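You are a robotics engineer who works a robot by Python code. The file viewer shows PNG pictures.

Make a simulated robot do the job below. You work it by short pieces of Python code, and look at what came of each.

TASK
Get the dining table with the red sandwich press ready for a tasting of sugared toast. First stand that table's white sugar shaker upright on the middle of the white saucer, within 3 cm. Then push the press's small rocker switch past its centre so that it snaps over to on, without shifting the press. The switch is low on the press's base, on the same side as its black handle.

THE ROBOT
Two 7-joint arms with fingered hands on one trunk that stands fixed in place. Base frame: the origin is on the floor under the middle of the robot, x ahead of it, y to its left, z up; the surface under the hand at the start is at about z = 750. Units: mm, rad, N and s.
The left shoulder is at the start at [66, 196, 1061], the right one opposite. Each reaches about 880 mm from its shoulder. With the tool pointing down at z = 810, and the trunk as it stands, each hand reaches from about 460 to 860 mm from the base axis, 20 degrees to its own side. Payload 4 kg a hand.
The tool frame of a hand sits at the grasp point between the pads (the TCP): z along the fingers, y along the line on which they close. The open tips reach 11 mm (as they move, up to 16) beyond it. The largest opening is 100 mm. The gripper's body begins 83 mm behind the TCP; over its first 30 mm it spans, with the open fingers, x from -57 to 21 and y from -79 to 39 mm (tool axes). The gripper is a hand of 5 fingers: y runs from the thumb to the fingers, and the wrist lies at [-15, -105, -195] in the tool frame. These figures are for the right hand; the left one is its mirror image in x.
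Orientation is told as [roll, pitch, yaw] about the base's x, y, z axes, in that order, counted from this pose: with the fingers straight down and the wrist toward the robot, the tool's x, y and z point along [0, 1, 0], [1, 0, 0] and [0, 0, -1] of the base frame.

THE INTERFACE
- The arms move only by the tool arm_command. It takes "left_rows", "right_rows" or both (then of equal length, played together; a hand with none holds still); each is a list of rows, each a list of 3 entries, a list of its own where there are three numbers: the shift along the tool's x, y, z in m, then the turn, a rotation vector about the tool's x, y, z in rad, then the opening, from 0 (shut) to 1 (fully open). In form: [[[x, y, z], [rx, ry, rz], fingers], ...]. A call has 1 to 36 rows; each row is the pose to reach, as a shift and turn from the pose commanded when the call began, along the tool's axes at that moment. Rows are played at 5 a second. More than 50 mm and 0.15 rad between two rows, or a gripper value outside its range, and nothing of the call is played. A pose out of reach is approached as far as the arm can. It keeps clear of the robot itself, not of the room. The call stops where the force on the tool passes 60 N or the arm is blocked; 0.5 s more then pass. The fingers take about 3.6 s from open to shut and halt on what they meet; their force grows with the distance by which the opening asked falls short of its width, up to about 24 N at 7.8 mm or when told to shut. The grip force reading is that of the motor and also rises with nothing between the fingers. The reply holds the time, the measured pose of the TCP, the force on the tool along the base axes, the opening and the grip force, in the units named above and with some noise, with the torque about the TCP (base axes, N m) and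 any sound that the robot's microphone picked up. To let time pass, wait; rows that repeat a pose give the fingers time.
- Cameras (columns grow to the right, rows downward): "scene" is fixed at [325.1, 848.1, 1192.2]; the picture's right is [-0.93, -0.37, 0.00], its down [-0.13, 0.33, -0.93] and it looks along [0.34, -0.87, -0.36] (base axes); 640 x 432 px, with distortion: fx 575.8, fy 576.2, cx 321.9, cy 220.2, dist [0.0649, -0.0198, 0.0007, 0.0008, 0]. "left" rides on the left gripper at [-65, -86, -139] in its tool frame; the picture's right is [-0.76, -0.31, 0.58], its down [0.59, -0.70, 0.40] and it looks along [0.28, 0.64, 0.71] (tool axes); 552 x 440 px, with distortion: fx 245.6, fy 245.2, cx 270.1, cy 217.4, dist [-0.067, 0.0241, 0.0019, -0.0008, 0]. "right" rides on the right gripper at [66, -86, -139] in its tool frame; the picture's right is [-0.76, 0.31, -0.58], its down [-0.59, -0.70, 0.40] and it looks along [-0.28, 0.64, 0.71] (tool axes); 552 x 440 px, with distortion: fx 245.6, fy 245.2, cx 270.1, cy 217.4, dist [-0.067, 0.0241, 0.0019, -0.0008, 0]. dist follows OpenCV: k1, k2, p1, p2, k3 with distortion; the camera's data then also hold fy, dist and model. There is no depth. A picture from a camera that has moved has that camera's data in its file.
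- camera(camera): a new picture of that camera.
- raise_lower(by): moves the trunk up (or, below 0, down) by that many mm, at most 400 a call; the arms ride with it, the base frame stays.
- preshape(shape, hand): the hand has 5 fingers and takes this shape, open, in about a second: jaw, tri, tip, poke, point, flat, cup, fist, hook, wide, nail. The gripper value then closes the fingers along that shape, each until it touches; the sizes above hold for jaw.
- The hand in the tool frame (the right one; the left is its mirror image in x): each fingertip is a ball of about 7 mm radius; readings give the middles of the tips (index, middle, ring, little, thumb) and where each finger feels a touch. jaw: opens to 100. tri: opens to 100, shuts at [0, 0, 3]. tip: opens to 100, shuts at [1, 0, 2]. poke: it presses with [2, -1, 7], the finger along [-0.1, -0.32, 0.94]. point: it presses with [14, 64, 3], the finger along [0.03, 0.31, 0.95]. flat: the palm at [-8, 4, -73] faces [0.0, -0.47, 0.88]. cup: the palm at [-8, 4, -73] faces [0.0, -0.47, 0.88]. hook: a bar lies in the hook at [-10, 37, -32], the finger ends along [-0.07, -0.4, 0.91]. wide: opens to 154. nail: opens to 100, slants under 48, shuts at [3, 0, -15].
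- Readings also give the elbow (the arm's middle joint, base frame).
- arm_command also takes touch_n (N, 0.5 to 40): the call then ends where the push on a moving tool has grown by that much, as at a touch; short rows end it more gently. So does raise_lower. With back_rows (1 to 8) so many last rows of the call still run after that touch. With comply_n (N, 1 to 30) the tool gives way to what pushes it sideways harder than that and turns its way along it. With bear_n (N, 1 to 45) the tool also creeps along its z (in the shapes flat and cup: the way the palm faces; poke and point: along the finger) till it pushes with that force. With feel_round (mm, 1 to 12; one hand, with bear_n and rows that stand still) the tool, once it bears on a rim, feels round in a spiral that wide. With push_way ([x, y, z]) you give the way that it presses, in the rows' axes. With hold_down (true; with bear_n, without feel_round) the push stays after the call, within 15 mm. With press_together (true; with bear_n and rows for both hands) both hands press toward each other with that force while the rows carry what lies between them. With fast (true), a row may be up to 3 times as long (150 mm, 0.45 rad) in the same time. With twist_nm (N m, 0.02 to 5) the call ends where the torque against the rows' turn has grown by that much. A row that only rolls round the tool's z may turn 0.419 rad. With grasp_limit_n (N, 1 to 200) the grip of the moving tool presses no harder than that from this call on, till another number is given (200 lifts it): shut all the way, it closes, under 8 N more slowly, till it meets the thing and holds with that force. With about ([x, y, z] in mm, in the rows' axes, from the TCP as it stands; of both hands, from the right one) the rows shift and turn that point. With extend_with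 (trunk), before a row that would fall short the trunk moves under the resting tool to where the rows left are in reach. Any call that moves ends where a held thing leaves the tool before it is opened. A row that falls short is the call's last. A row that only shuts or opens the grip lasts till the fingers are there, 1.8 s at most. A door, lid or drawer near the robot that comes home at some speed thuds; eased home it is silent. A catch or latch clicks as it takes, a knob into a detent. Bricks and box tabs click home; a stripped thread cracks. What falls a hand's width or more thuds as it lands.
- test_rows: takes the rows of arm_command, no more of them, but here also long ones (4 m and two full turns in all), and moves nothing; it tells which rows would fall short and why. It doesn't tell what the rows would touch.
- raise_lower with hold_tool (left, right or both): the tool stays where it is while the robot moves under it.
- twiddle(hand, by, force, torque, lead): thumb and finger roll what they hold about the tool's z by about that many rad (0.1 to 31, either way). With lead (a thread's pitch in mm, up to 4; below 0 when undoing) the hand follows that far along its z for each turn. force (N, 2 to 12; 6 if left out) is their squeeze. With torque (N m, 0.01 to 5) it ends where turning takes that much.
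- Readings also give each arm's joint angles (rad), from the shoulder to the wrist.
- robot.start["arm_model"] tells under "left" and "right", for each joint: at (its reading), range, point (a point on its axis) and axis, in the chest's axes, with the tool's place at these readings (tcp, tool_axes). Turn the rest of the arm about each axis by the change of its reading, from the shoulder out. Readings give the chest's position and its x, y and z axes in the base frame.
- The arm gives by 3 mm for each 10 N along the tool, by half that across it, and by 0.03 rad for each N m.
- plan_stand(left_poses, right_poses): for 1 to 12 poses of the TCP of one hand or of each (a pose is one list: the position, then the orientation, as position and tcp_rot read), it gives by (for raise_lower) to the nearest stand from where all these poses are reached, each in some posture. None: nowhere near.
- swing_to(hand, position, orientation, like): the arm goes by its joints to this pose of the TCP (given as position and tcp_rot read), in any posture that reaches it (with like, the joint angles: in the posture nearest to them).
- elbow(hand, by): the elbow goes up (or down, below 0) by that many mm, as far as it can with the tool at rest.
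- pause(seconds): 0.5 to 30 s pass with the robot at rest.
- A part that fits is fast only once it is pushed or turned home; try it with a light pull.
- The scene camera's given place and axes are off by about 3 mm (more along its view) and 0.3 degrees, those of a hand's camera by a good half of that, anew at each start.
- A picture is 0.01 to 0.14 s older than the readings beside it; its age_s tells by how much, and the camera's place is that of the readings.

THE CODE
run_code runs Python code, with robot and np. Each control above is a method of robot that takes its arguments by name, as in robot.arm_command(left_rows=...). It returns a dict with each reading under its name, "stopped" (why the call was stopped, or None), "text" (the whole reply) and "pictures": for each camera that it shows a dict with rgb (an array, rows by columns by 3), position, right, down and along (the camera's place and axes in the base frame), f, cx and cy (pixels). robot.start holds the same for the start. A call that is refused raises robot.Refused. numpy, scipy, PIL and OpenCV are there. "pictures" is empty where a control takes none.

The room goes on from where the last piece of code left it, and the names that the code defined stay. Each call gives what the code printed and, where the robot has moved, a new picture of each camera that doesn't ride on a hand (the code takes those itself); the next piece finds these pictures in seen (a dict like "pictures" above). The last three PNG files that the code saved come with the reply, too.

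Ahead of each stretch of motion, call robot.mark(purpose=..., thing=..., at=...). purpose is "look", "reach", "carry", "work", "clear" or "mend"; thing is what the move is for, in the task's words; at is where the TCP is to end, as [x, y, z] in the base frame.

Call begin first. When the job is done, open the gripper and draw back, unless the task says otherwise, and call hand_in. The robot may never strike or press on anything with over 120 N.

Request:
begin()

```text
The code runs in /workdir/runs/start0.
time: 0.0
left_position: [446.1, 412.7, 990.6]
left_tcp_rot: [-0.001, 0.001, 0.001]
left_wrist_force: [0.4, 0.0, -0.2]
left_ft_torque: [0.01, -0.03, -0.02]
left_finger_gap: 99.8
left_grip_force: 0.1
left_shape: jaw
left_fingertips: [[-6.1, 55.1, 0.5], [11.1, 56.4, 3.7], [27.6, 57.9, -0.4], [43.4, 53.9, -21.2], [-0.4, -58.3, 2.9]]
left_joint angles: [0.222, 1.386, 0.482, 2.105, 1.384, -1.559, 0.442]
left_elbow: [95.6, 538.5, 1013.2]
right_position: [629.5, -0.1, 1081.3]
right_tcp_rot: [-0.001, -0.001, 0.003]
right_wrist_force: [0.5, 0.0, -0.7]
right_ft_torque: [-0.03, -0.05, 0.01]
right_finger_gap: 99.8
right_grip_force: 0.0
right_shape: jaw
right_fingertips: [[5.8, 55.0, -0.1], [-10.7, 57.2, 4.2], [-27.5, 57.3, 0.0], [-42.8, 53.7, -20.9], [0.5, -57.4, 3.0]]
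right_joint angles: [1.634, 0.094, -0.707, 1.435, 0.623, -2.011, 0.768]
right_elbow: [409.6, -208.0, 1051.1]
trunk travel left (down, up): [-260.0, 486.0]
chest position: [46.7, 1.7, 1064.4]
chest axes: [[0.9878, 0.0005, -0.1557], [-0.0005, 1.0, -0.0002], [0.1557, 0.0002, 0.9878]]
at 0 s; pictures: scene
```

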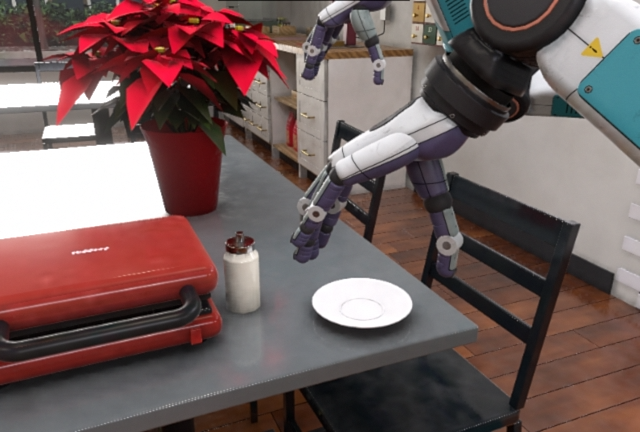

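```python
from PIL import Image
import cv2, json
print(robot.start.keys())
print(robot.start['arm_model'])
P={}
for c in ['scene','left','right']:
    r=robot.camera(camera=c)
    p=r['pictures'][c]; P[c]=p
    print(c,{k:v for k,v in p.items() if k!='rgb'})
    im=Image.fromarray(p['rgb']); im.resize((im.width*2,im.height*2),Image.LANCZOS).save(f'{c}0.png')
```

```text
dict_keys(['stopped', 'text', 'time', 'left_position', 'left_tcp_rot', 'left_wrist_force', 'left_ft_torque', 'left_finger_gap', 'left_grip_force', 'left_shape', 'left_fingertips', 'left_joint angles', 'left_elbow', 'right_position', 'right_tcp_rot', 'right_wrist_force', 'right_ft_torque', 'right_finger_gap', 'right_grip_force', 'right_shape', 'right_fingertips', 'right_joint angles', 'right_elbow', 'trunk travel left (down, up)', 'chest position', 'chest axes', 'pictures', 'arm_model'])
{'left': {'at': [0.22183, 1.38614, 0.48189, 2.10417, 1.38405, -1.55928, 0.44104], 'range': [[-1.15192, 2.96706], [-0.40143, 2.56563], [-2.56563, 2.56563], [0.03491, 2.51327], [-2.86234, 2.86234], [-2.00713, 2.00713], [-3.00197, 3.00197]], 'point': [[19.5, 125.0, 0.3], [19.5, 196.0, 0.3], [23.7, 297.2, -18.2], [56.6, 536.0, -41.7], [134.1, 519.8, 28.6], [271.3, 427.9, 166.9], [310.9, 427.9, 128.6]], 'axis': [[0.0, -1.0, -0.0002], [0.9754, 0.0, 0.2204], [-0.0405, -0.983, 0.179], [0.6441, -0.1626, -0.7475], [-0.6372, 0.4266, -0.6419], [-0.2963, -0.9044, -0.3069], [-0.7188, -0.0004, 0.6952]], 'slides': [False, False, False, False, False, False, False], 'tcp': [405.6, 413.0, -9.3], 'tool_axes': [[-0.0005, 1.0, 0.0001], [0.9878, 0.0005, 0.1556], [0.1556, 0.0002, -0.9878]]}, 'right': {'at': [1.6338, 0.09407, -0.70773, 1.43501, 0.62396, -2.0101, 0.76707], 'range': [[-1.15192, 2.96706], [-0.40143, 2.56563], [-2.56563, 2.56563], [0.03491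, 2.51327], [-2.86234, 2.86234], [-2.00713, 2.00713], [-3.00197, 3.00197]], 'point': [[19.5, -125.4, 0.2], [19.5, -196.4, 0.2], [121.8, -206.0, 6.7], [360.9, -208.9, 45.0], [405.7, -150.7, 121.2], [437.4, -15.4, 285.8], [476.9, -15.3, 247.5]], 'axis': [[0.0, -1.0, -0.0002], [0.0633, 0.0002, -0.998], [0.9936, -0.094, 0.063], [-0.1124, -0.7566, 0.6441], [0.1472, 0.6284, 0.7639], [0.4829, -0.7196, 0.499], [0.7187, 0.0002, -0.6953]], 'slides': [False, False, False, False, False, False, False], 'tcp': [571.6, -0.3, 109.6], 'tool_axes': [[-0.0004, 1.0, -0.0002], [0.9878, 0.0004, 0.1555], [0.1555, -0.0001, -0.9878]]}}
scene {'position': array([ 325.1,  848.1, 1192.2]), 'right': array([-0.9297, -0.3684,  0.    ]), 'down': array([-0.1314,  0.3316, -0.9342]), 'along': array([ 0.3441, -0.8685, -0.3567]), 'f': 575.8, 'cx': 321.9, 'cy': 220.2, 'fy': 576.2, 'dist': array([ 0.0649, -0.0198,  0.0007,  0.0008,  0.    ]), 'model': 'radial', 'age_s': 0.03}
left {'position': array([ 361. ,  347.9, 1130.1]), 'right': array([-0.3077, -0.757 , -0.5764]), 'down': array([-0.7028,  0.5893, -0.3986]), 'along': array([ 0.6414,  0.2824, -0.7133]), 'f': 245.6, 'cx': 270.1, 'cy': 217.4, 'fy': 245.2, 'dist': array([-0.067 ,  0.0241,  0.0019, -0.0008,  0.    ]), 'model': 'radial', 'age_s': 0.055}
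right {'position': array([ 543.5,   66.7, 1221.3]), 'right': array([ 0.3071, -0.7566,  0.5773]), 'down': array([-0.703 , -0.5892, -0.3983]), 'along': array([ 0.6415, -0.2835, -0.7128]), 'f': 245.6, 'cx': 270.1, 'cy': 217.4, 'fy': 245.2, 'dist': array([-0.067 ,  0.0241,  0.0019, -0.0008,  0.    ]), 'model': 'radial', 'age_s': 0.04}
at 0 s; pictures: scene0.png, left0.png, right0.png
```

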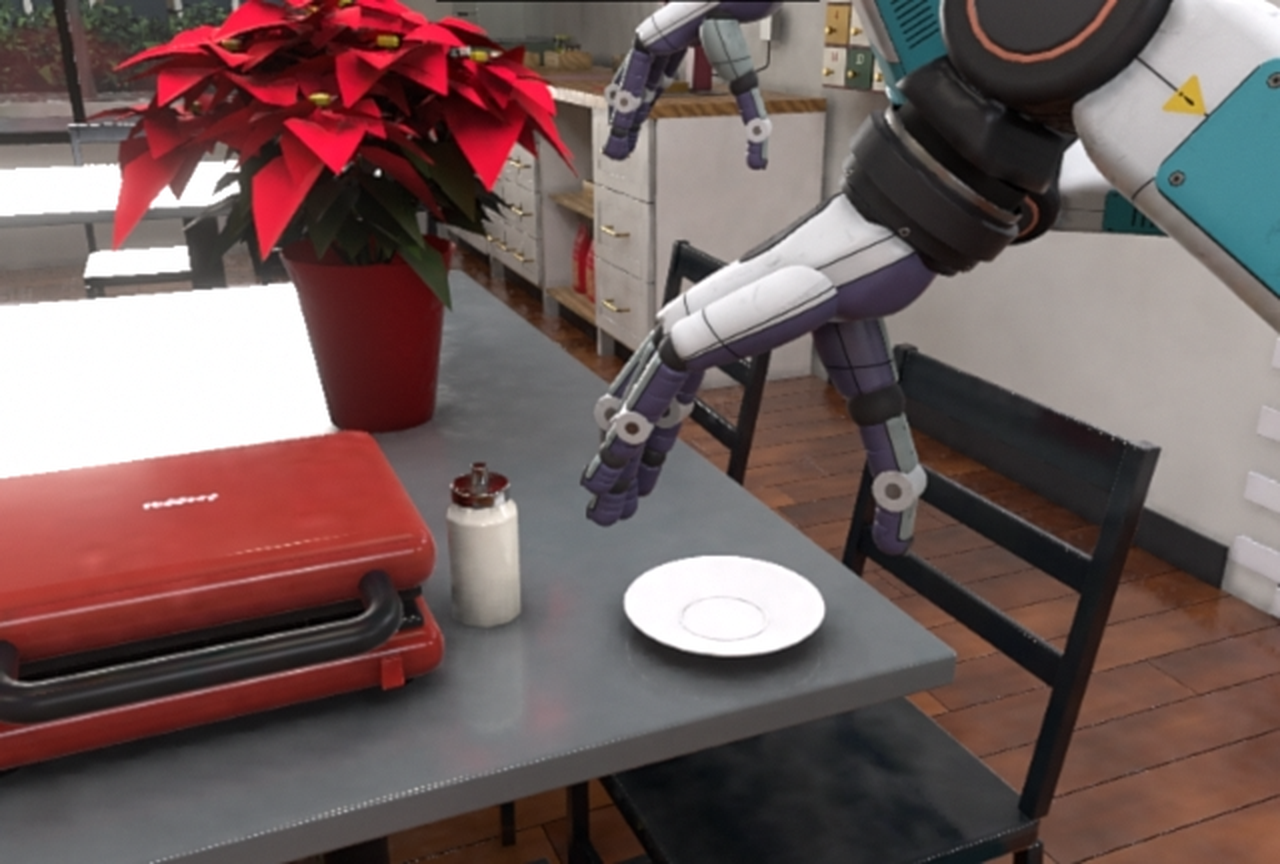

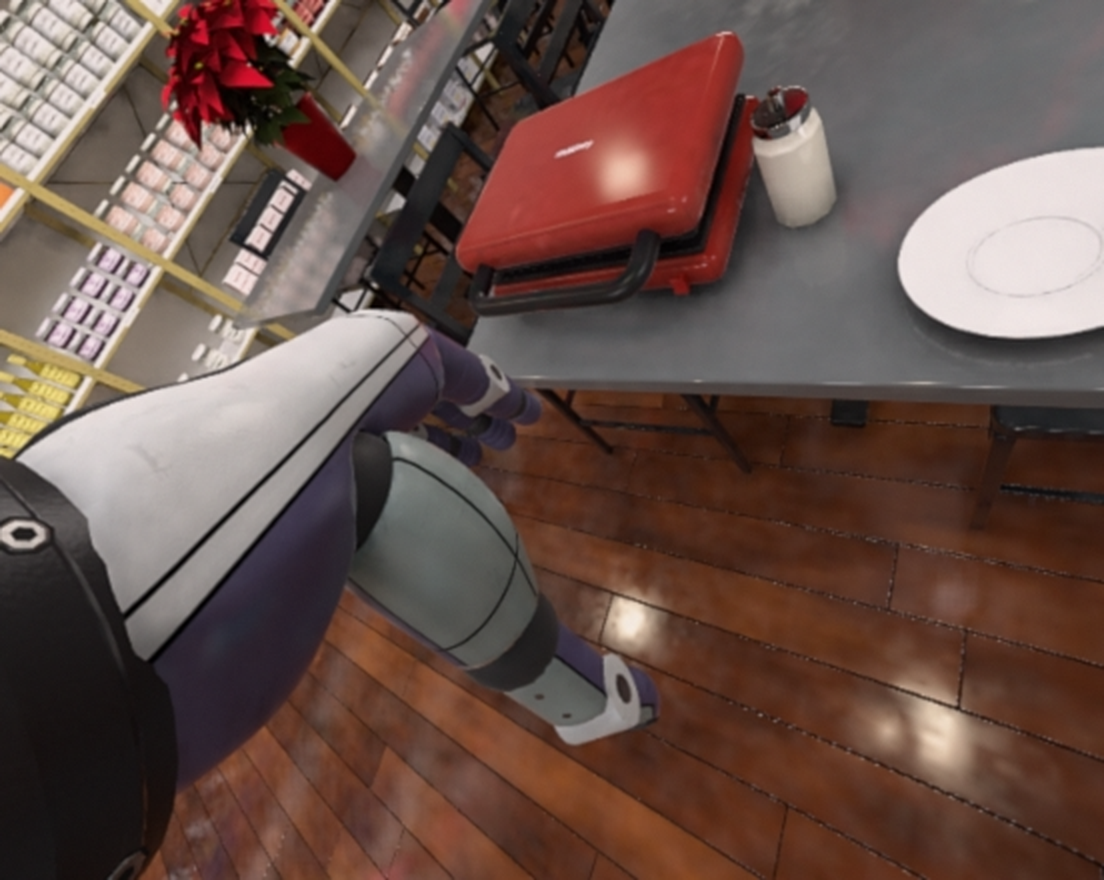

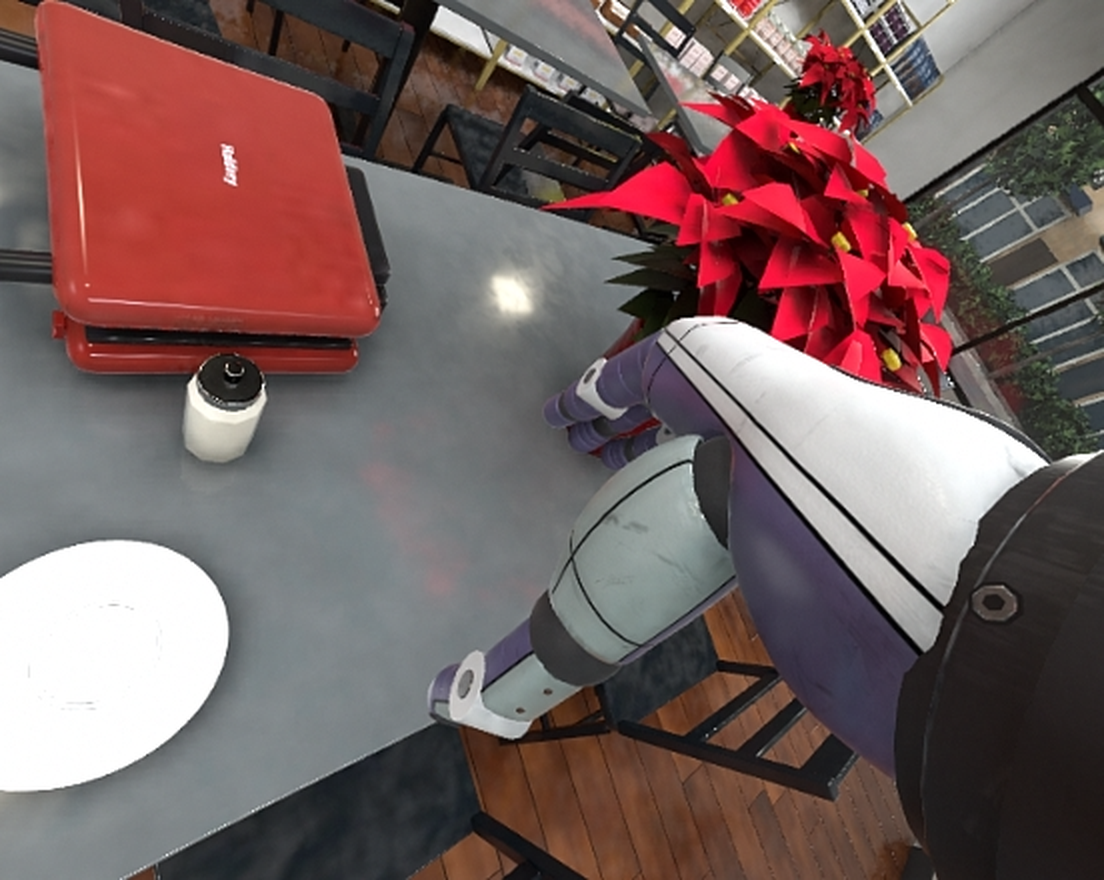

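```python
def ray(p,u,v):
    K=np.array([[p['f'],0,p['cx']],[0,p.get('fy',p['f']),p['cy']],[0,0,1]])
    n=cv2.undistortPointsIter(np.array([[[u,v]]],float),K,np.array(p['dist']),None,None,(3,100,1e-9))[0,0]
    d=n[0]*np.array(p['right'])+n[1]*np.array(p['down'])+np.array(p['along'])
    return np.array(p['position'],float),d/np.linalg.norm(d)
def onz(p,u,v,z):
    o,d=ray(p,u,v); return o+d*(z-o[2])/d[2]
def proj(p,X):
    X=np.atleast_2d(np.array(X,float))-p['position']
    C=np.stack([X@p['right'],X@p['down'],X@p['along']],1)
    K=np.array([[p['f'],0,p['cx']],[0,p.get('fy',p['f']),p['cy']],[0,0,1]])
    return cv2.projectPoints(C,np.zeros(3),np.zeros(3),K,np.array(p['dist']))[0][:,0]
def tri(obs):
    A=np.zeros((3,3));b=np.zeros(3);R=[]
    for p,u,v in obs:
        o,d=ray(p,u,v);M=np.eye(3)-np.outer(d,d);A+=M;b+=M@o;R.append((o,M))
    X=np.linalg.solve(A,b)
    return X,[round(float(np.linalg.norm(M@(X-o))),1) for o,M in R]
from PIL import ImageDraw
def crop(p,box,s,name,pts=None,grid=10):
    im=Image.fromarray(p['rgb']).crop(box); im=im.resize((im.width*s,im.height*s),Image.BICUBIC)
    d=ImageDraw.Draw(im)
    if grid:
        for x in range((box[0]//grid+1)*grid,box[2],grid):
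            X=(x-box[0]+.5)*s; d.line([X,0,X,8],fill=(0,255,255)); d.text((X+2,8),str(x),fill=(0,255,255))
        for y in range((box[1]//grid+1)*grid,box[3],grid):
            Y=(y-box[1]+.5)*s; d.line([0,Y,8,Y],fill=(0,255,255)); d.text((10,Y-5),str(y),fill=(0,255,255))
    if pts is not None:
        for u,v in proj(p,pts):
            X=(u-box[0]+.5)*s;Y=(v-box[1]+.5)*s
            d.ellipse([X-1.5,Y-1.5,X+1.5,Y+1.5],fill=(0,255,0))
    if name: im.save(name)
    return im
def avgpic(c,n=8):
    L=[robot.camera(camera=c)['pictures'][c] for i in range(n)]
    p=dict(L[-1]); p['rgb']=np.clip(np.mean([l['rgb'].astype(float) for l in L],0)+.5,0,255).astype(np.uint8)
    for k in ['position','right','down','along']: p[k]=np.mean([l[k] for l in L],0)
    return p
P={c:avgpic(c) for c in P}
crop(P['scene'],(150,220,280,360),7,'a.png')
crop(P['left'],(300,30,430,160),7,'b.png')
crop(P['right'],(10,130,150,240),7,'c.png')
print(robot.camera(camera='scene')['text'])
```

```text
taken
at 0 s; pictures: a.png, b.png, c.png
```

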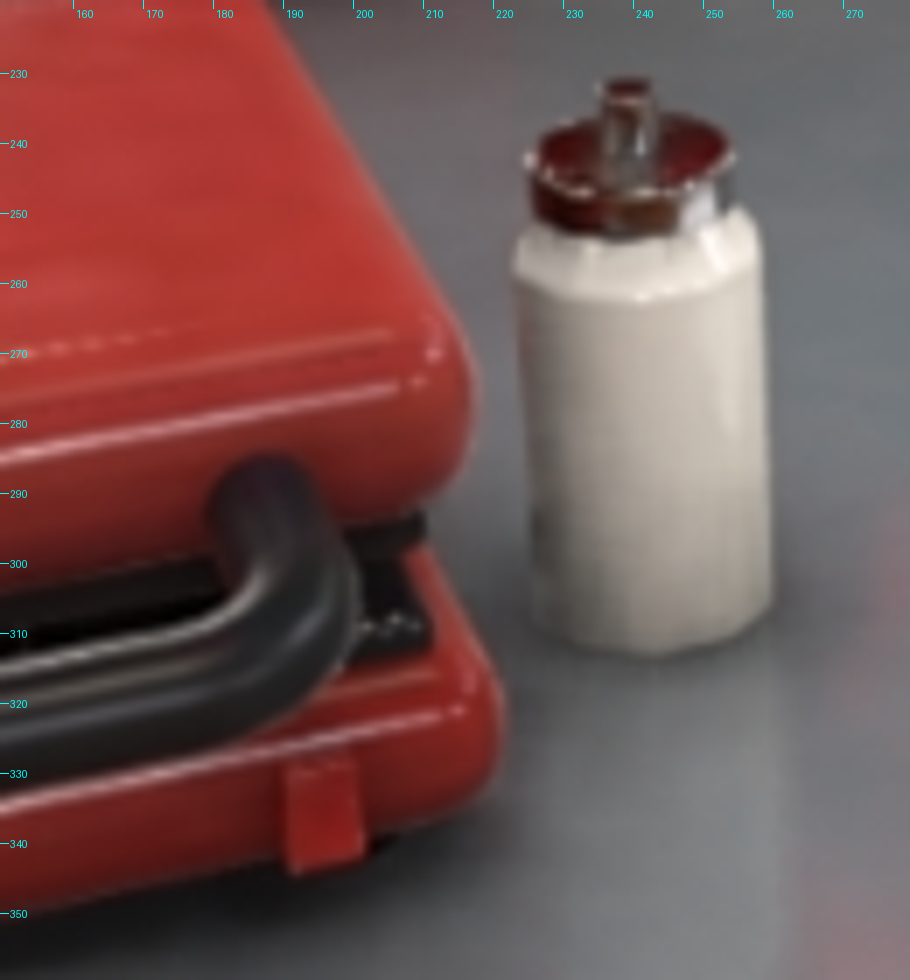

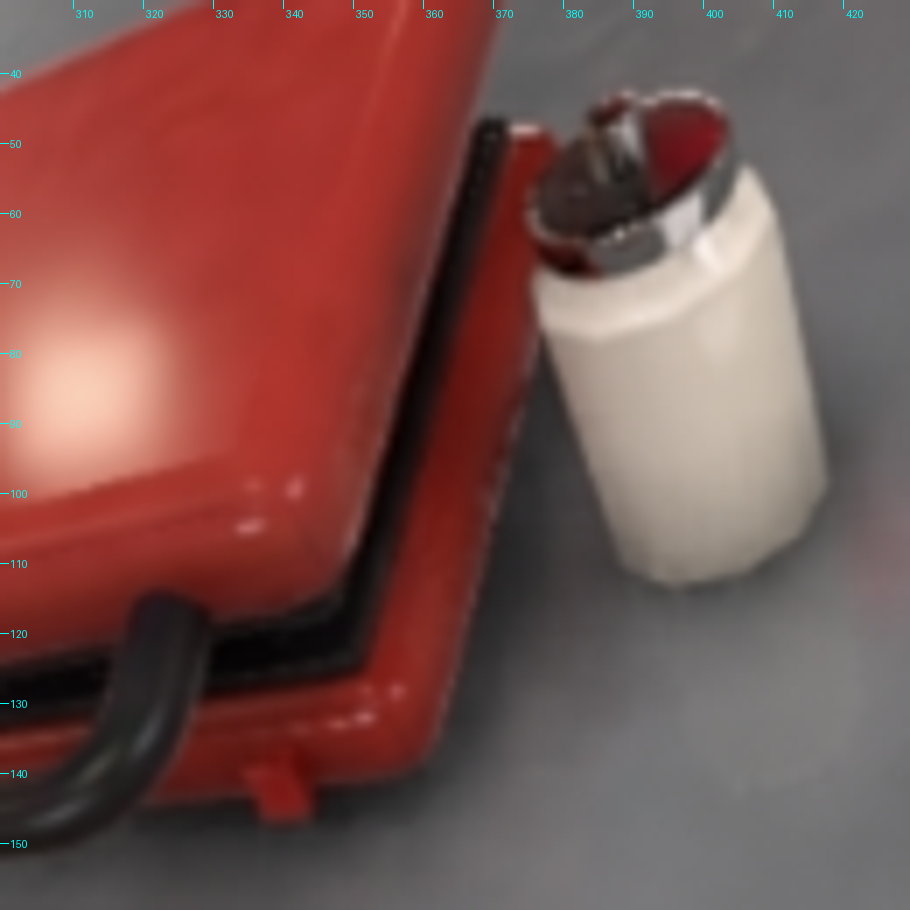

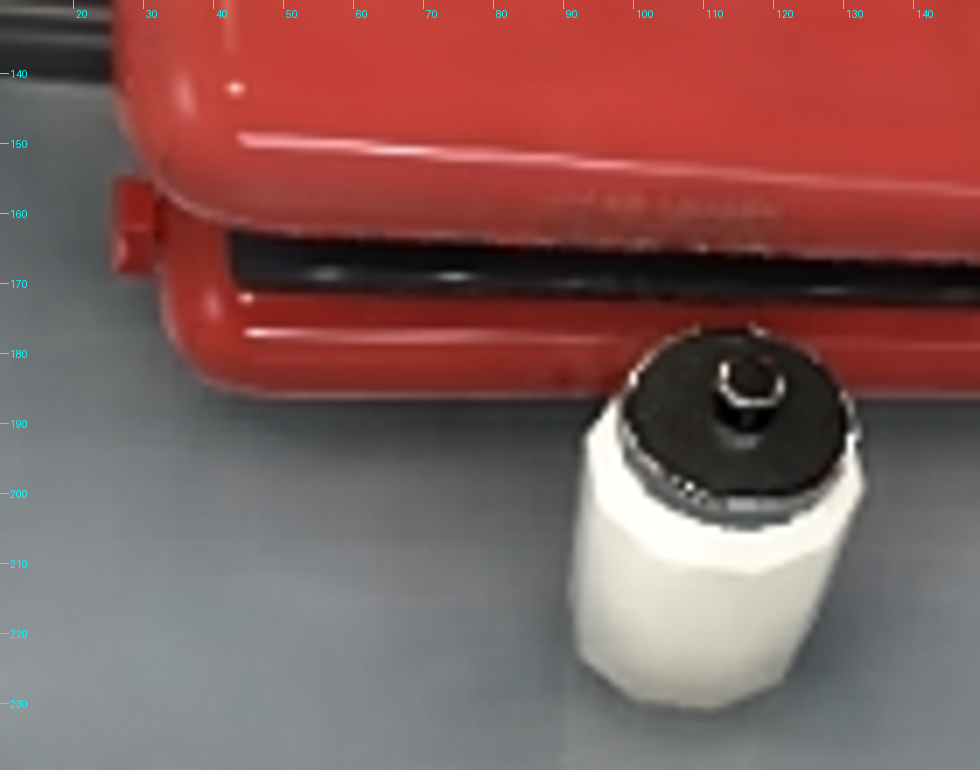

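```python
S,L,R=P['scene'],P['left'],P['right']
def px(box,s,x,y): return (box[0]+x/s-.5, box[1]+y/s-.5)
a=lambda x,y:(S,)+px((150,220),7,x,y)
b=lambda x,y:(L,)+px((300,30),7,x,y)
c=lambda x,y:(R,)+px((10,130),7,x,y)
print('spout top',tri([a(626,87),b(609,108),c(751,380)]))
print('cap centre',tri([a(630,155),b(629,166),c(736,412)]))
print('switch lower edge',tri([a(328,867),b(288,820)]))
print('switch upper edge',tri([a(322,765),b(268,768)]))
print('sw lower corner near',tri([a(365,860),b(314,818),c(115,274)]))
print('sw upper corner near',tri([a(357,761),b(293,765),c(133,226)]))
print('sw upper corner far',tri([a(286,769),b(245,768),c(133,178)]))
print('sw lower corner far',tri([a(291,873),b(263,822)]))
crop(S,(290,250,490,360),5,'a.png')
crop(L,(430,60,552,210),6,'b.png')
crop(R,(0,250,140,440),5,'c.png')
```

```text
spout top (array([727.25349143, 160.42928504, 874.11454558]), [1.9, 3.5, 2.1])
cap centre (array([726.57997748, 161.01859357, 859.40670865]), [2.3, 4.5, 2.9])
switch lower edge (array([723.58315568, 295.16568683, 764.55938773]), [0.3, 0.3])
switch upper edge (array([724.81755639, 292.29795778, 784.51776891]), [0.6, 0.6])
sw lower corner near (array([715.07833043, 293.94076813, 769.00816175]), [1.4, 3.8, 3.1])
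sw upper corner near (array([718.03231212, 290.7105291 , 787.75084918]), [1.0, 3.6, 3.5])
sw upper corner far (array([727.51474557, 299.5828168 , 788.60473334]), [0.8, 2.9, 2.6])
sw lower corner far (array([728.15022324, 300.57512214, 765.50756222]), [0.2, 0.2])
at 0 s; pictures: a.png, b.png, c.png
```

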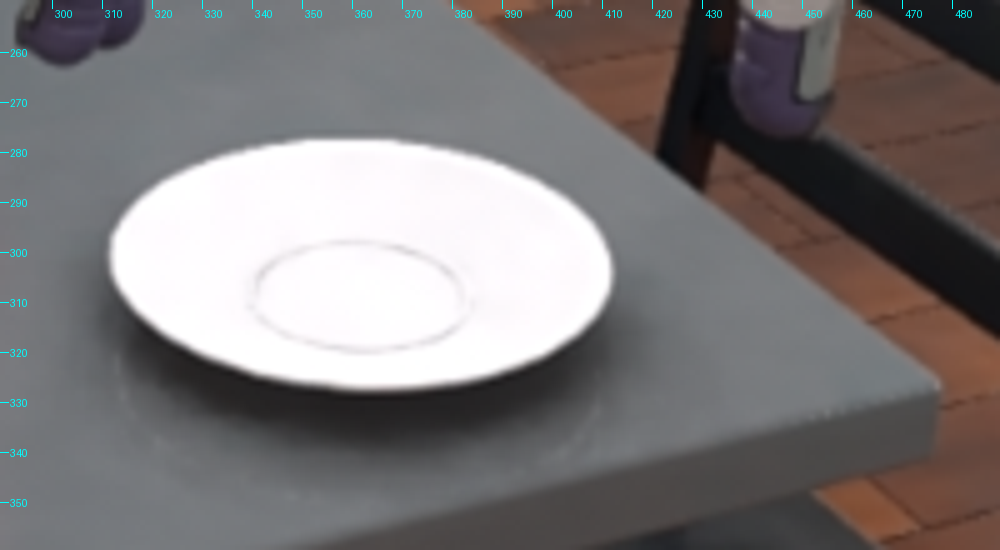

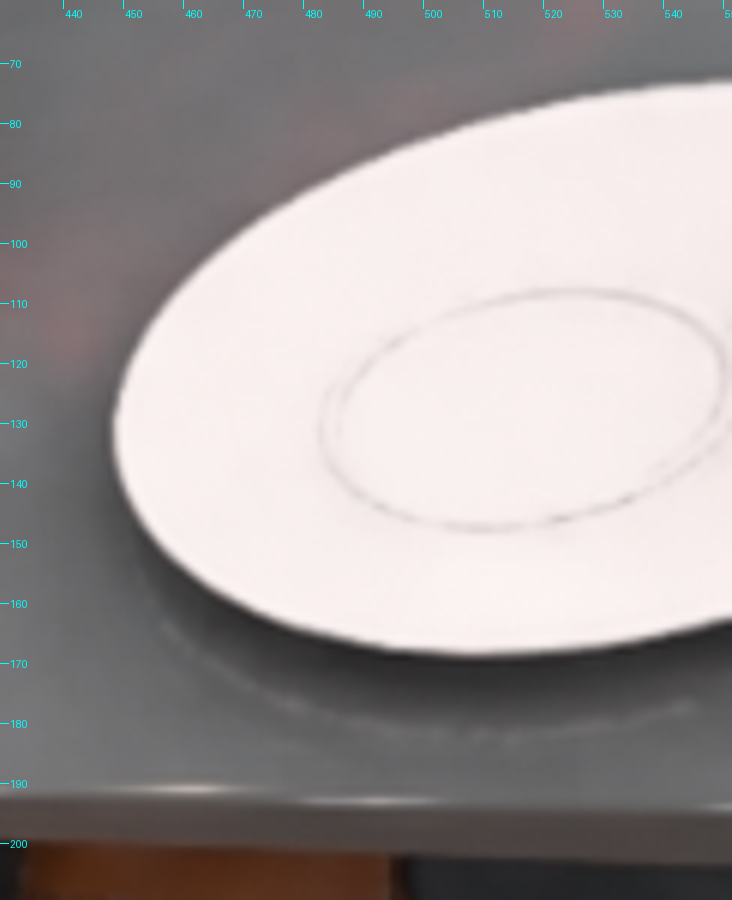

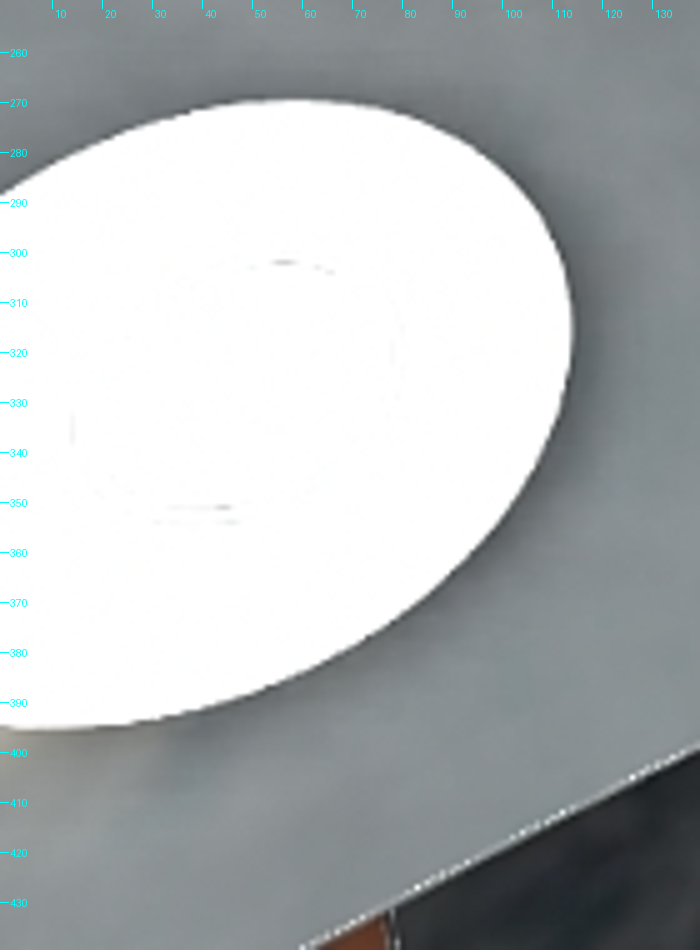

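```python
from scipy.optimize import least_squares
from scipy.spatial.transform import Rotation as Rot
from scipy import ndimage as ndi
def contour(p,seed,thr):
    g=p['rgb'].astype(float).mean(2)
    g4=cv2.resize(g,None,fx=4,fy=4,interpolation=cv2.INTER_LINEAR)
    m=g4>thr; lab,_=ndi.label(m); m=ndi.binary_fill_holes(lab==lab[seed[1]*4,seed[0]*4])
    cs,_=cv2.findContours(m.astype(np.uint8),cv2.RETR_EXTERNAL,cv2.CHAIN_APPROX_NONE)
    q=(max(cs,key=len)[:,0]+.5)/4-.5
    H,W=g.shape
    q=q[(q[:,0]>3)&(q[:,0]<W-4)&(q[:,1]>3)&(q[:,1]<H-4)]
    return q[::20]
C={'scene':contour(S,(330,295),180),'left':contour(L,(470,130),165),'right':contour(R,(90,310),195)}
def res(x):
    r=[]
    for k in C:
        for u,v in C[k]:
            X=onz(P[k],u,v,x[2]); r.append(np.hypot(*(X[:2]-x[:2]))-x[3])
    return r
f=least_squares(res,[550,150,770,75]); print(f.x,np.std(f.fun))
for k in C:
    pts=np.array([onz(P[k],u,v,f.x[2])[:2] for u,v in C[k]])
    g=least_squares(lambda x:np.hypot(*(pts-x[:2]).T)-x[2],[550,150,75]); print(k,g.x,np.std(g.fun))
print('well centre',tri([(S,)+px((290,250),5,360,296),(L,)+px((430,60),6,527,410),(R,)+px((0,250),5,236,390)]))
z=750
print('table corner',onz(S,477.5,327,z))
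print('edge near S',onz(S,80,431,z),onz(S,300,372,z),'L',onz(L,430,192,z),onz(L,551,194.5,z),onz(L,280,188,z))
print('edge robot side S',onz(S,376,250,z),onz(S,232,135,z),'R',onz(R,60,439,z),onz(R,139,398,z))
print('far edge', onz(R,200,87,z),onz(R,300,115,z))
print('pot base',onz(S,191,208,z))
print('shaker base', onz(S,*px((150,220),7,652,598),z), onz(L,*px((300,30),7,722,510),z), onz(R,*px((10,130),7,690,615),z))
for z in [780]:
  print('base R', onz(R,40,186,z),onz(R,175,186,z),onz(R,33,175,z))
for z in [830,840,850]:
  print(z,'lid R', onz(R,35,158,z),onz(R,188,165,z),onz(R,165,50,z),onz(R,20,2,z))
  print(z,'lid L', onz(L,349,108,z),onz(L,370,20,z),onz(L,260,60,z),onz(L,229,122,z))
  print(z,'lid S', onz(S,216,272,z),onz(S,183,217,z))
```

```text
[552.82980235 114.4721498  772.0610777   74.10129709] 1.84554687376744
scene [551.72263606 114.92261242  75.1430898 ] 0.5734689961011179
left [550.24377033 110.20845095  74.72803468] 0.25098342226984055
right [553.57537894 116.07499816  74.24106317] 0.21763597453463956
well centre (array([549.42611877, 115.06291069, 759.36694411]), [2.3, 4.7, 2.8])
table corner [384.1701809   89.82559547 750.        ]
edge near S [759.9931682  466.72767013 750.        ] [578.61233682 283.88301704 750.        ] L [544.78354589 244.35589242 750.        ] [456.14126056 156.48328575 750.        ] [754.73141031 447.81719213 750.        ]
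edge robot side S [ 598.14759663 -119.31506901  750.        ] [1352.0515422  -889.43125707  750.        ] R [457.7977356   18.64548778 750.        ] [520.66363611 -44.15591398 750.        ]
far edge [1207.2211306   250.39744294  750.        ] [1518.30047762  -60.22163818  750.        ]
pot base [1056.959761   -191.29673083  750.        ]
shaker base [730.40673672 159.05416137 750.        ] [727.47154279 155.2618607  750.        ] [729.30245171 164.3862335  750.        ]
base R [701.20630001 259.86152763 780.        ] [848.2803377  110.94964768 780.        ] [709.82896563 278.58400917 780.        ]
830 lid R [712.75697838 271.98264012 830.        ] [872.04287482 114.04531389 830.        ] [1116.48156277  335.27698213  830.        ] [936.47441316 499.4249395  830.        ]
830 lid L [719.55911873 249.98402896 830.        ] [892.98732002  88.54453642 830.        ] [1149.44922798  294.87446838  830.        ] [996.43371942 464.5179771  830.        ]
830 lid S [738.66869451 213.92691615 830.        ] [910.82755251  42.52737346 830.        ]
840 lid R [708.43147421 266.73646992 840.        ] [863.64668584 112.83536465 840.        ] [1101.83853791  328.41327188  840.        ] [926.43162213 488.3662904  840.        ]
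840 lid L [707.61113077 253.24680707 840.        ] [875.26031835  97.18683777 840.        ] [1123.17634468  296.64139712  840.        ] [975.25965346 460.63200652 840.        ]
840 lid S [727.25045335 231.43583619 840.        ] [894.65616785  64.76847303 840.        ]
850 lid R [704.10597003 261.49029971 850.        ] [855.25049686 111.6254154  850.        ] [1087.19551305  321.54956163  850.        ] [916.38883109 477.30764129 850.        ]
850 lid L [695.66314281 256.50958518 850.        ] [857.53331668 105.82913912 850.        ] [1096.90346137  298.40832587  850.        ] [954.0855875  456.74603594 850.        ]
850 lid S [715.8322122  248.94475623 850.        ] [878.48478318  87.00957261 850.        ]
at 0 s; pictures: none, as the robot has not moved
```

```python
R0=np.array([[0,1,0],[1,0,0],[0,0,-1.]]).T
def Rm(rpy): return Rot.from_euler('xyz',rpy).as_matrix()@R0
def rpy(Rr): return Rot.from_matrix(Rr@R0.T).as_euler('xyz')
def mkrows(p0,Rc,poses):
    return [[list(map(float,Rc.T@(np.array(p)-p0)/1000)),list(map(float,Rot.from_matrix(Rc.T@Rr).as_rotvec())),float(g)] for p,Rr,g in poses]
es=np.array([1,1,0])/2**.5; et=np.array([-1,1,0])/2**.5; ez=np.array([0,0,1.])
st=lambda X:np.round([X@es,X@et,X[2]],1)
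W=lambda s,t,z:s*es+t*et+z*ez
def circ(c,r,z,n=40): return [[c[0]+r*np.cos(a),c[1]+r*np.sin(a),z] for a in np.linspace(0,2*np.pi,n)]
sh=(727.5,160.5)
pts=circ(sh,27.5,751)+circ(sh,27.5,838)+circ(sh,21.5,859)
ims=[crop(S,(200,220,280,330),6,None,pts),crop(L,(355,25,435,135),6,None,pts),crop(R,(75,150,155,260),6,None,pts)]
o=Image.new('RGB',(1440,660)); [o.paste(i,(480*k,0)) for k,i in enumerate(ims)]; o.save('a.png')
X,e=tri([(S,90,250.5),(L,286.5,74.5),(R,114,82)]); print('logo',X,st(X),e)
X,e=tri([a(265,490),b(168,612)]); print('handle root',X,st(X),e)
crop(S,(0,200,240,400),5,'b.png'); crop(L,(215,60,385,190),7,'c.png')
s0=robot.start; p0=np.array(s0['left_position']); Rc=Rm(s0['left_tcp_rot'])
for yaw in [-50,-60,-70]:
    Rg=Rm([0,0,np.radians(yaw)])
    r=robot.test_rows(left_rows=mkrows(p0,Rc,[([726,160,915],Rg,.8),([726,160,825],Rg,.8),([726,160,880],Rg,.8),([552,114,880],Rg,.8),([552,114,830],Rg,.8)]))
    print(yaw,r['text'])
```

```text
logo [884.81350504 289.42877317 871.49488857] [ 830.3 -421.   871.5] [1.6, 2.8, 1.8]
handle root [732.62723405 291.92602151 841.17000539] [ 724.5 -311.6  841.2] [0.4, 0.4]
-50 every row is in reach
left fingertips at the last pose, as now bent (base frame): [[583.0, 69.0, 830.0], [597.0, 78.0, 826.0], [611.0, 88.0, 830.0], [619.0, 102.0, 851.0], [515.0, 159.0, 827.0]]
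-60 every row is in reach
left fingertips at the last pose, as now bent (base frame): [[574.0, 64.0, 830.0], [590.0, 71.0, 826.0], [605.0, 78.0, 830.0], [616.0, 90.0, 851.0], [523.0, 165.0, 827.0]]
-70 every row is in reach
left fingertips at the last pose, as now bent (base frame): [[565.0, 61.0, 830.0], [582.0, 65.0, 826.0], [598.0, 70.0, 830.0], [611.0, 79.0, 851.0], [532.0, 169.0, 827.0]]
at 0 s; pictures: scene, a.png, b.png, c.png
```

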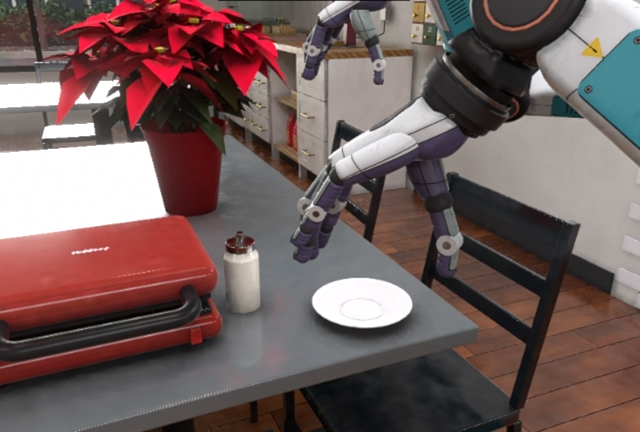

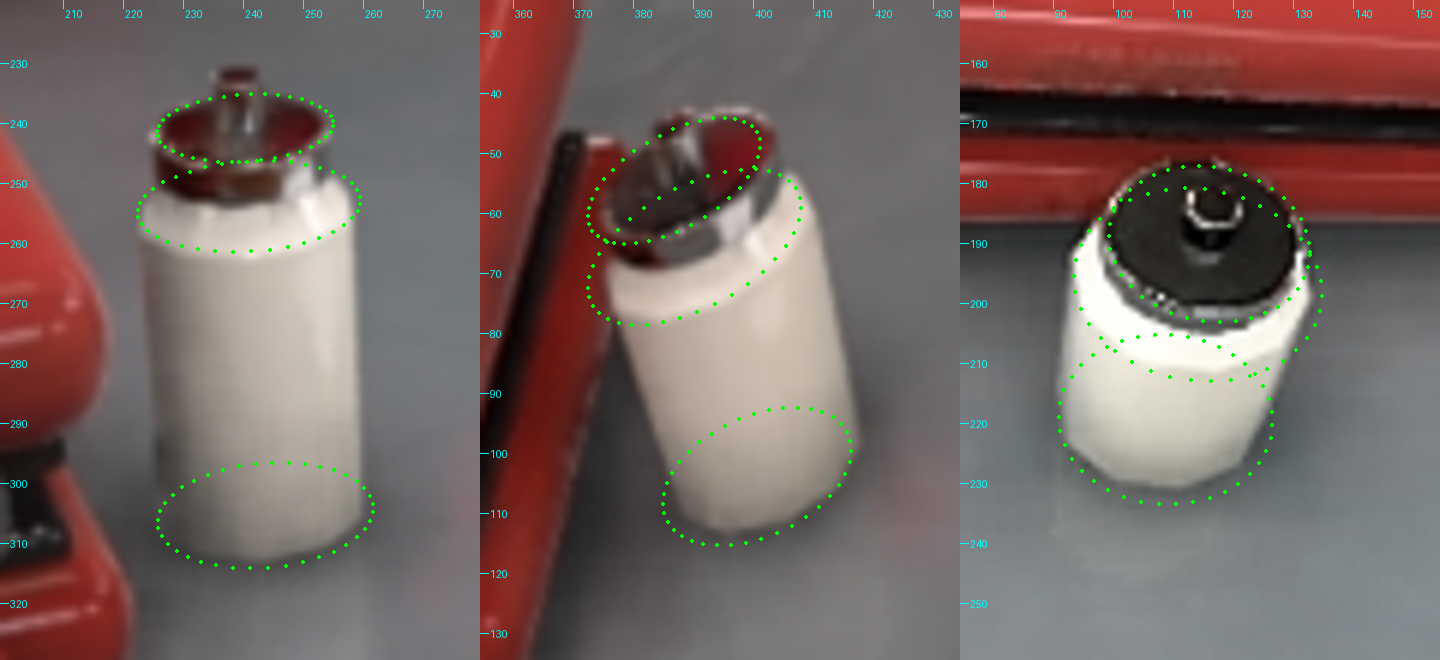

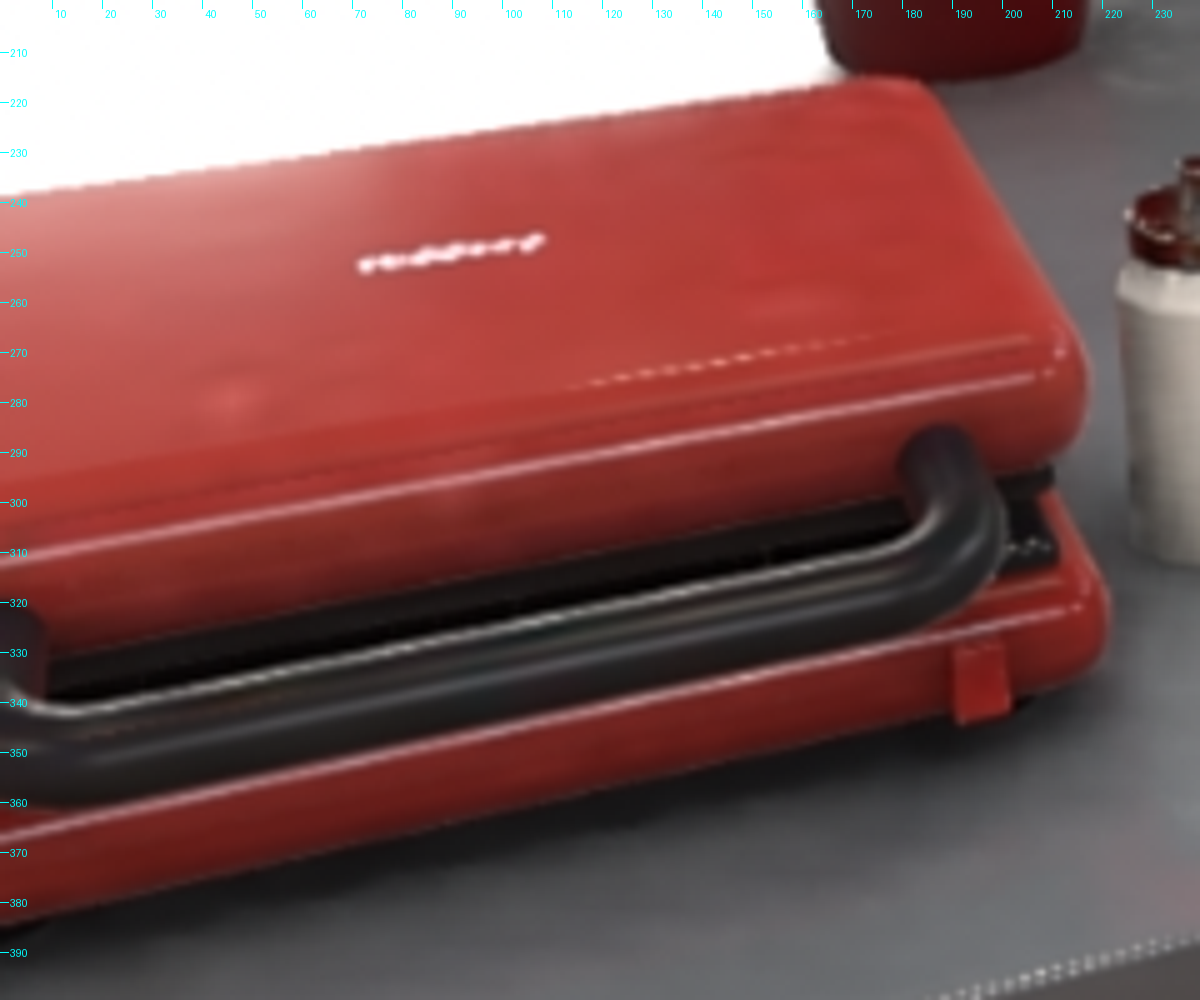

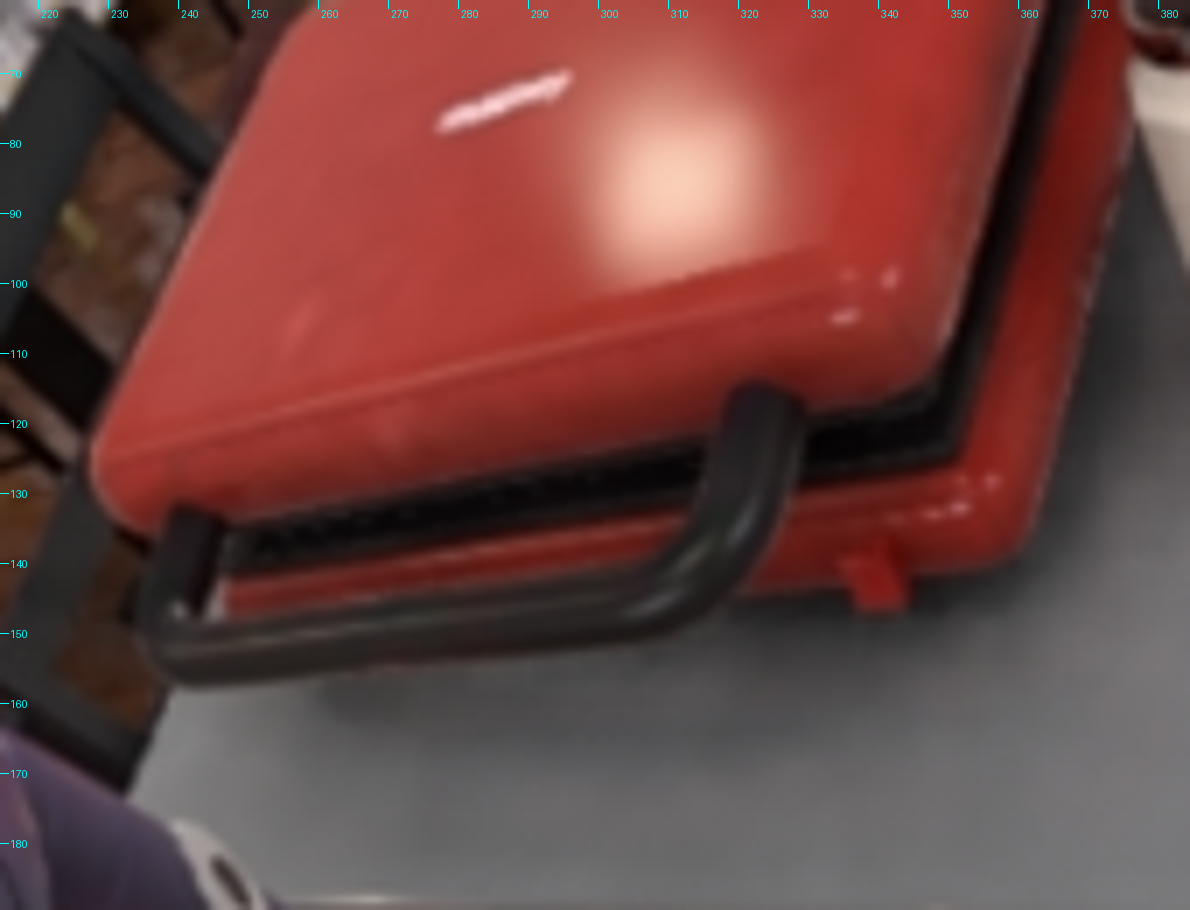

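```python
from scipy.spatial.transform import Slerp
last=None
def show(r):
    global last; last=r
    print('stopped:',r['stopped'])
    print('\n'.join(l for l in r['text'].split('\n') if not l.startswith('right_')))
def cur(): return np.array(last['left_position']),Rm(last['left_tcp_rot'])
def ease(u): return u*u*(3-2*u)
def bez(Ps,u):
    Q=[np.array(p,float) for p in Ps]
    while len(Q)>1: Q=[(1-u)*a+u*b for a,b in zip(Q,Q[1:])]
    return Q[0]
def slerp(Ra,Rb,u): return Ra@Rot.from_rotvec(u*Rot.from_matrix(Ra.T@Rb).as_rotvec()).as_matrix()
def path(Ps,Ra,Rb,ga,gb,n):
    return [(bez(Ps,ease(i/n)),slerp(Ra,Rb,ease(i/n)),ga+(gb-ga)*i/n) for i in range(1,n+1)]
def steps(rows):
    A=np.array([[0,0,0]]+[r[0] for r in rows]);B=np.array([[0,0,0]]+[r[1] for r in rows])
    return np.linalg.norm(np.diff(A,axis=0),axis=1).max()*1000,np.linalg.norm(np.diff(B,axis=0),axis=1).max()
Rg=Rm([0,0,np.radians(-66)])
robot.mark(purpose='reach',thing='white sugar shaker',at=[727,160,822])
show(robot.preshape(shape='tri',hand='left'))
p0,Rc=cur()
rows=mkrows(p0,Rc,path([p0,[700,185,990],[726,160,915]],Rc,Rg,1,.82,18)); print(steps(rows))
show(robot.arm_command(left_rows=rows))
L1=avgpic('left'); S1=avgpic('scene'); R1=avgpic('right')
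pts=circ(sh,26,752)+circ(sh,26,838)+circ(sh,21.5,859)
crop(L1,(0,0,552,440),2,'a.png',pts,grid=50); crop(R1,(0,0,276,300),3,'b.png',pts,grid=50)
```

```text
stopped: None
time: 0.9
left_position: [446.1, 412.8, 990.7]
left_tcp_rot: [-0.001, 0.001, 0.001]
left_wrist_force: [0.3, 0.0, 0.4]
left_ft_torque: [-0.03, 0.05, -0.04]
left_finger_gap: 99.8
left_grip_force: 0.1
left_shape: tri
left_fingertips: [[-7.5, 54.4, 0.0], [9.3, 56.7, 3.7], [24.1, -16.3, -35.9], [34.9, -14.4, -42.8], [-0.4, -58.3, 2.9]]
left_joint angles: [0.222, 1.386, 0.482, 2.105, 1.384, -1.559, 0.442]
left_elbow: [95.6, 538.5, 1013.2]
trunk travel left (down, up): [-260.0, 486.0]
chest position: [46.6, 1.7, 1064.4]
chest axes: [[0.9878, 0.0005, -0.1557], [-0.0005, 1.0, -0.0002], [0.1557, 0.0002, 0.9878]]
(np.float64(38.62121618404487), np.float64(0.09568117120995202))
stopped: None
time: 4.2
left_position: [711.5, 170.5, 934.0]
left_tcp_rot: [0.006, -0.002, -0.993]
left_wrist_force: [-0.1, 0.0, -0.2]
left_ft_torque: [0.0, -0.01, -0.01]
left_finger_gap: 84.8
left_grip_force: 0.0
left_shape: tri
left_fingertips: [[-9.3, 49.2, 1.8], [9.6, 49.4, 2.9], [22.3, -16.6, -40.7], [32.2, -16.5, -49.5], [-0.7, -49.8, 2.7]]
left_joint angles: [-1.159, 2.559, 1.26, 1.011, 2.248, -1.025, -0.724]
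left_elbow: [360.3, 362.5, 1128.5]
left hand out of reach, approached as far as the arm can: row 14 (row 14: joint 1, 2 at its end (1 is at the shoulder); short by 3.0 mm and 0.017 rad)
left joints allow a turn about the tool's z of: [0.0, -1.222]
trunk travel left (down, up): [-260.0, 486.0]
chest position: [46.2, 1.5, 1064.9]
chest axes: [[0.9879, -0.0002, -0.1551], [0.0002, 1.0, 0.0], [0.1551, 0.0, 0.9879]]
at 4 s; pictures: scene, a.png, b.png
```

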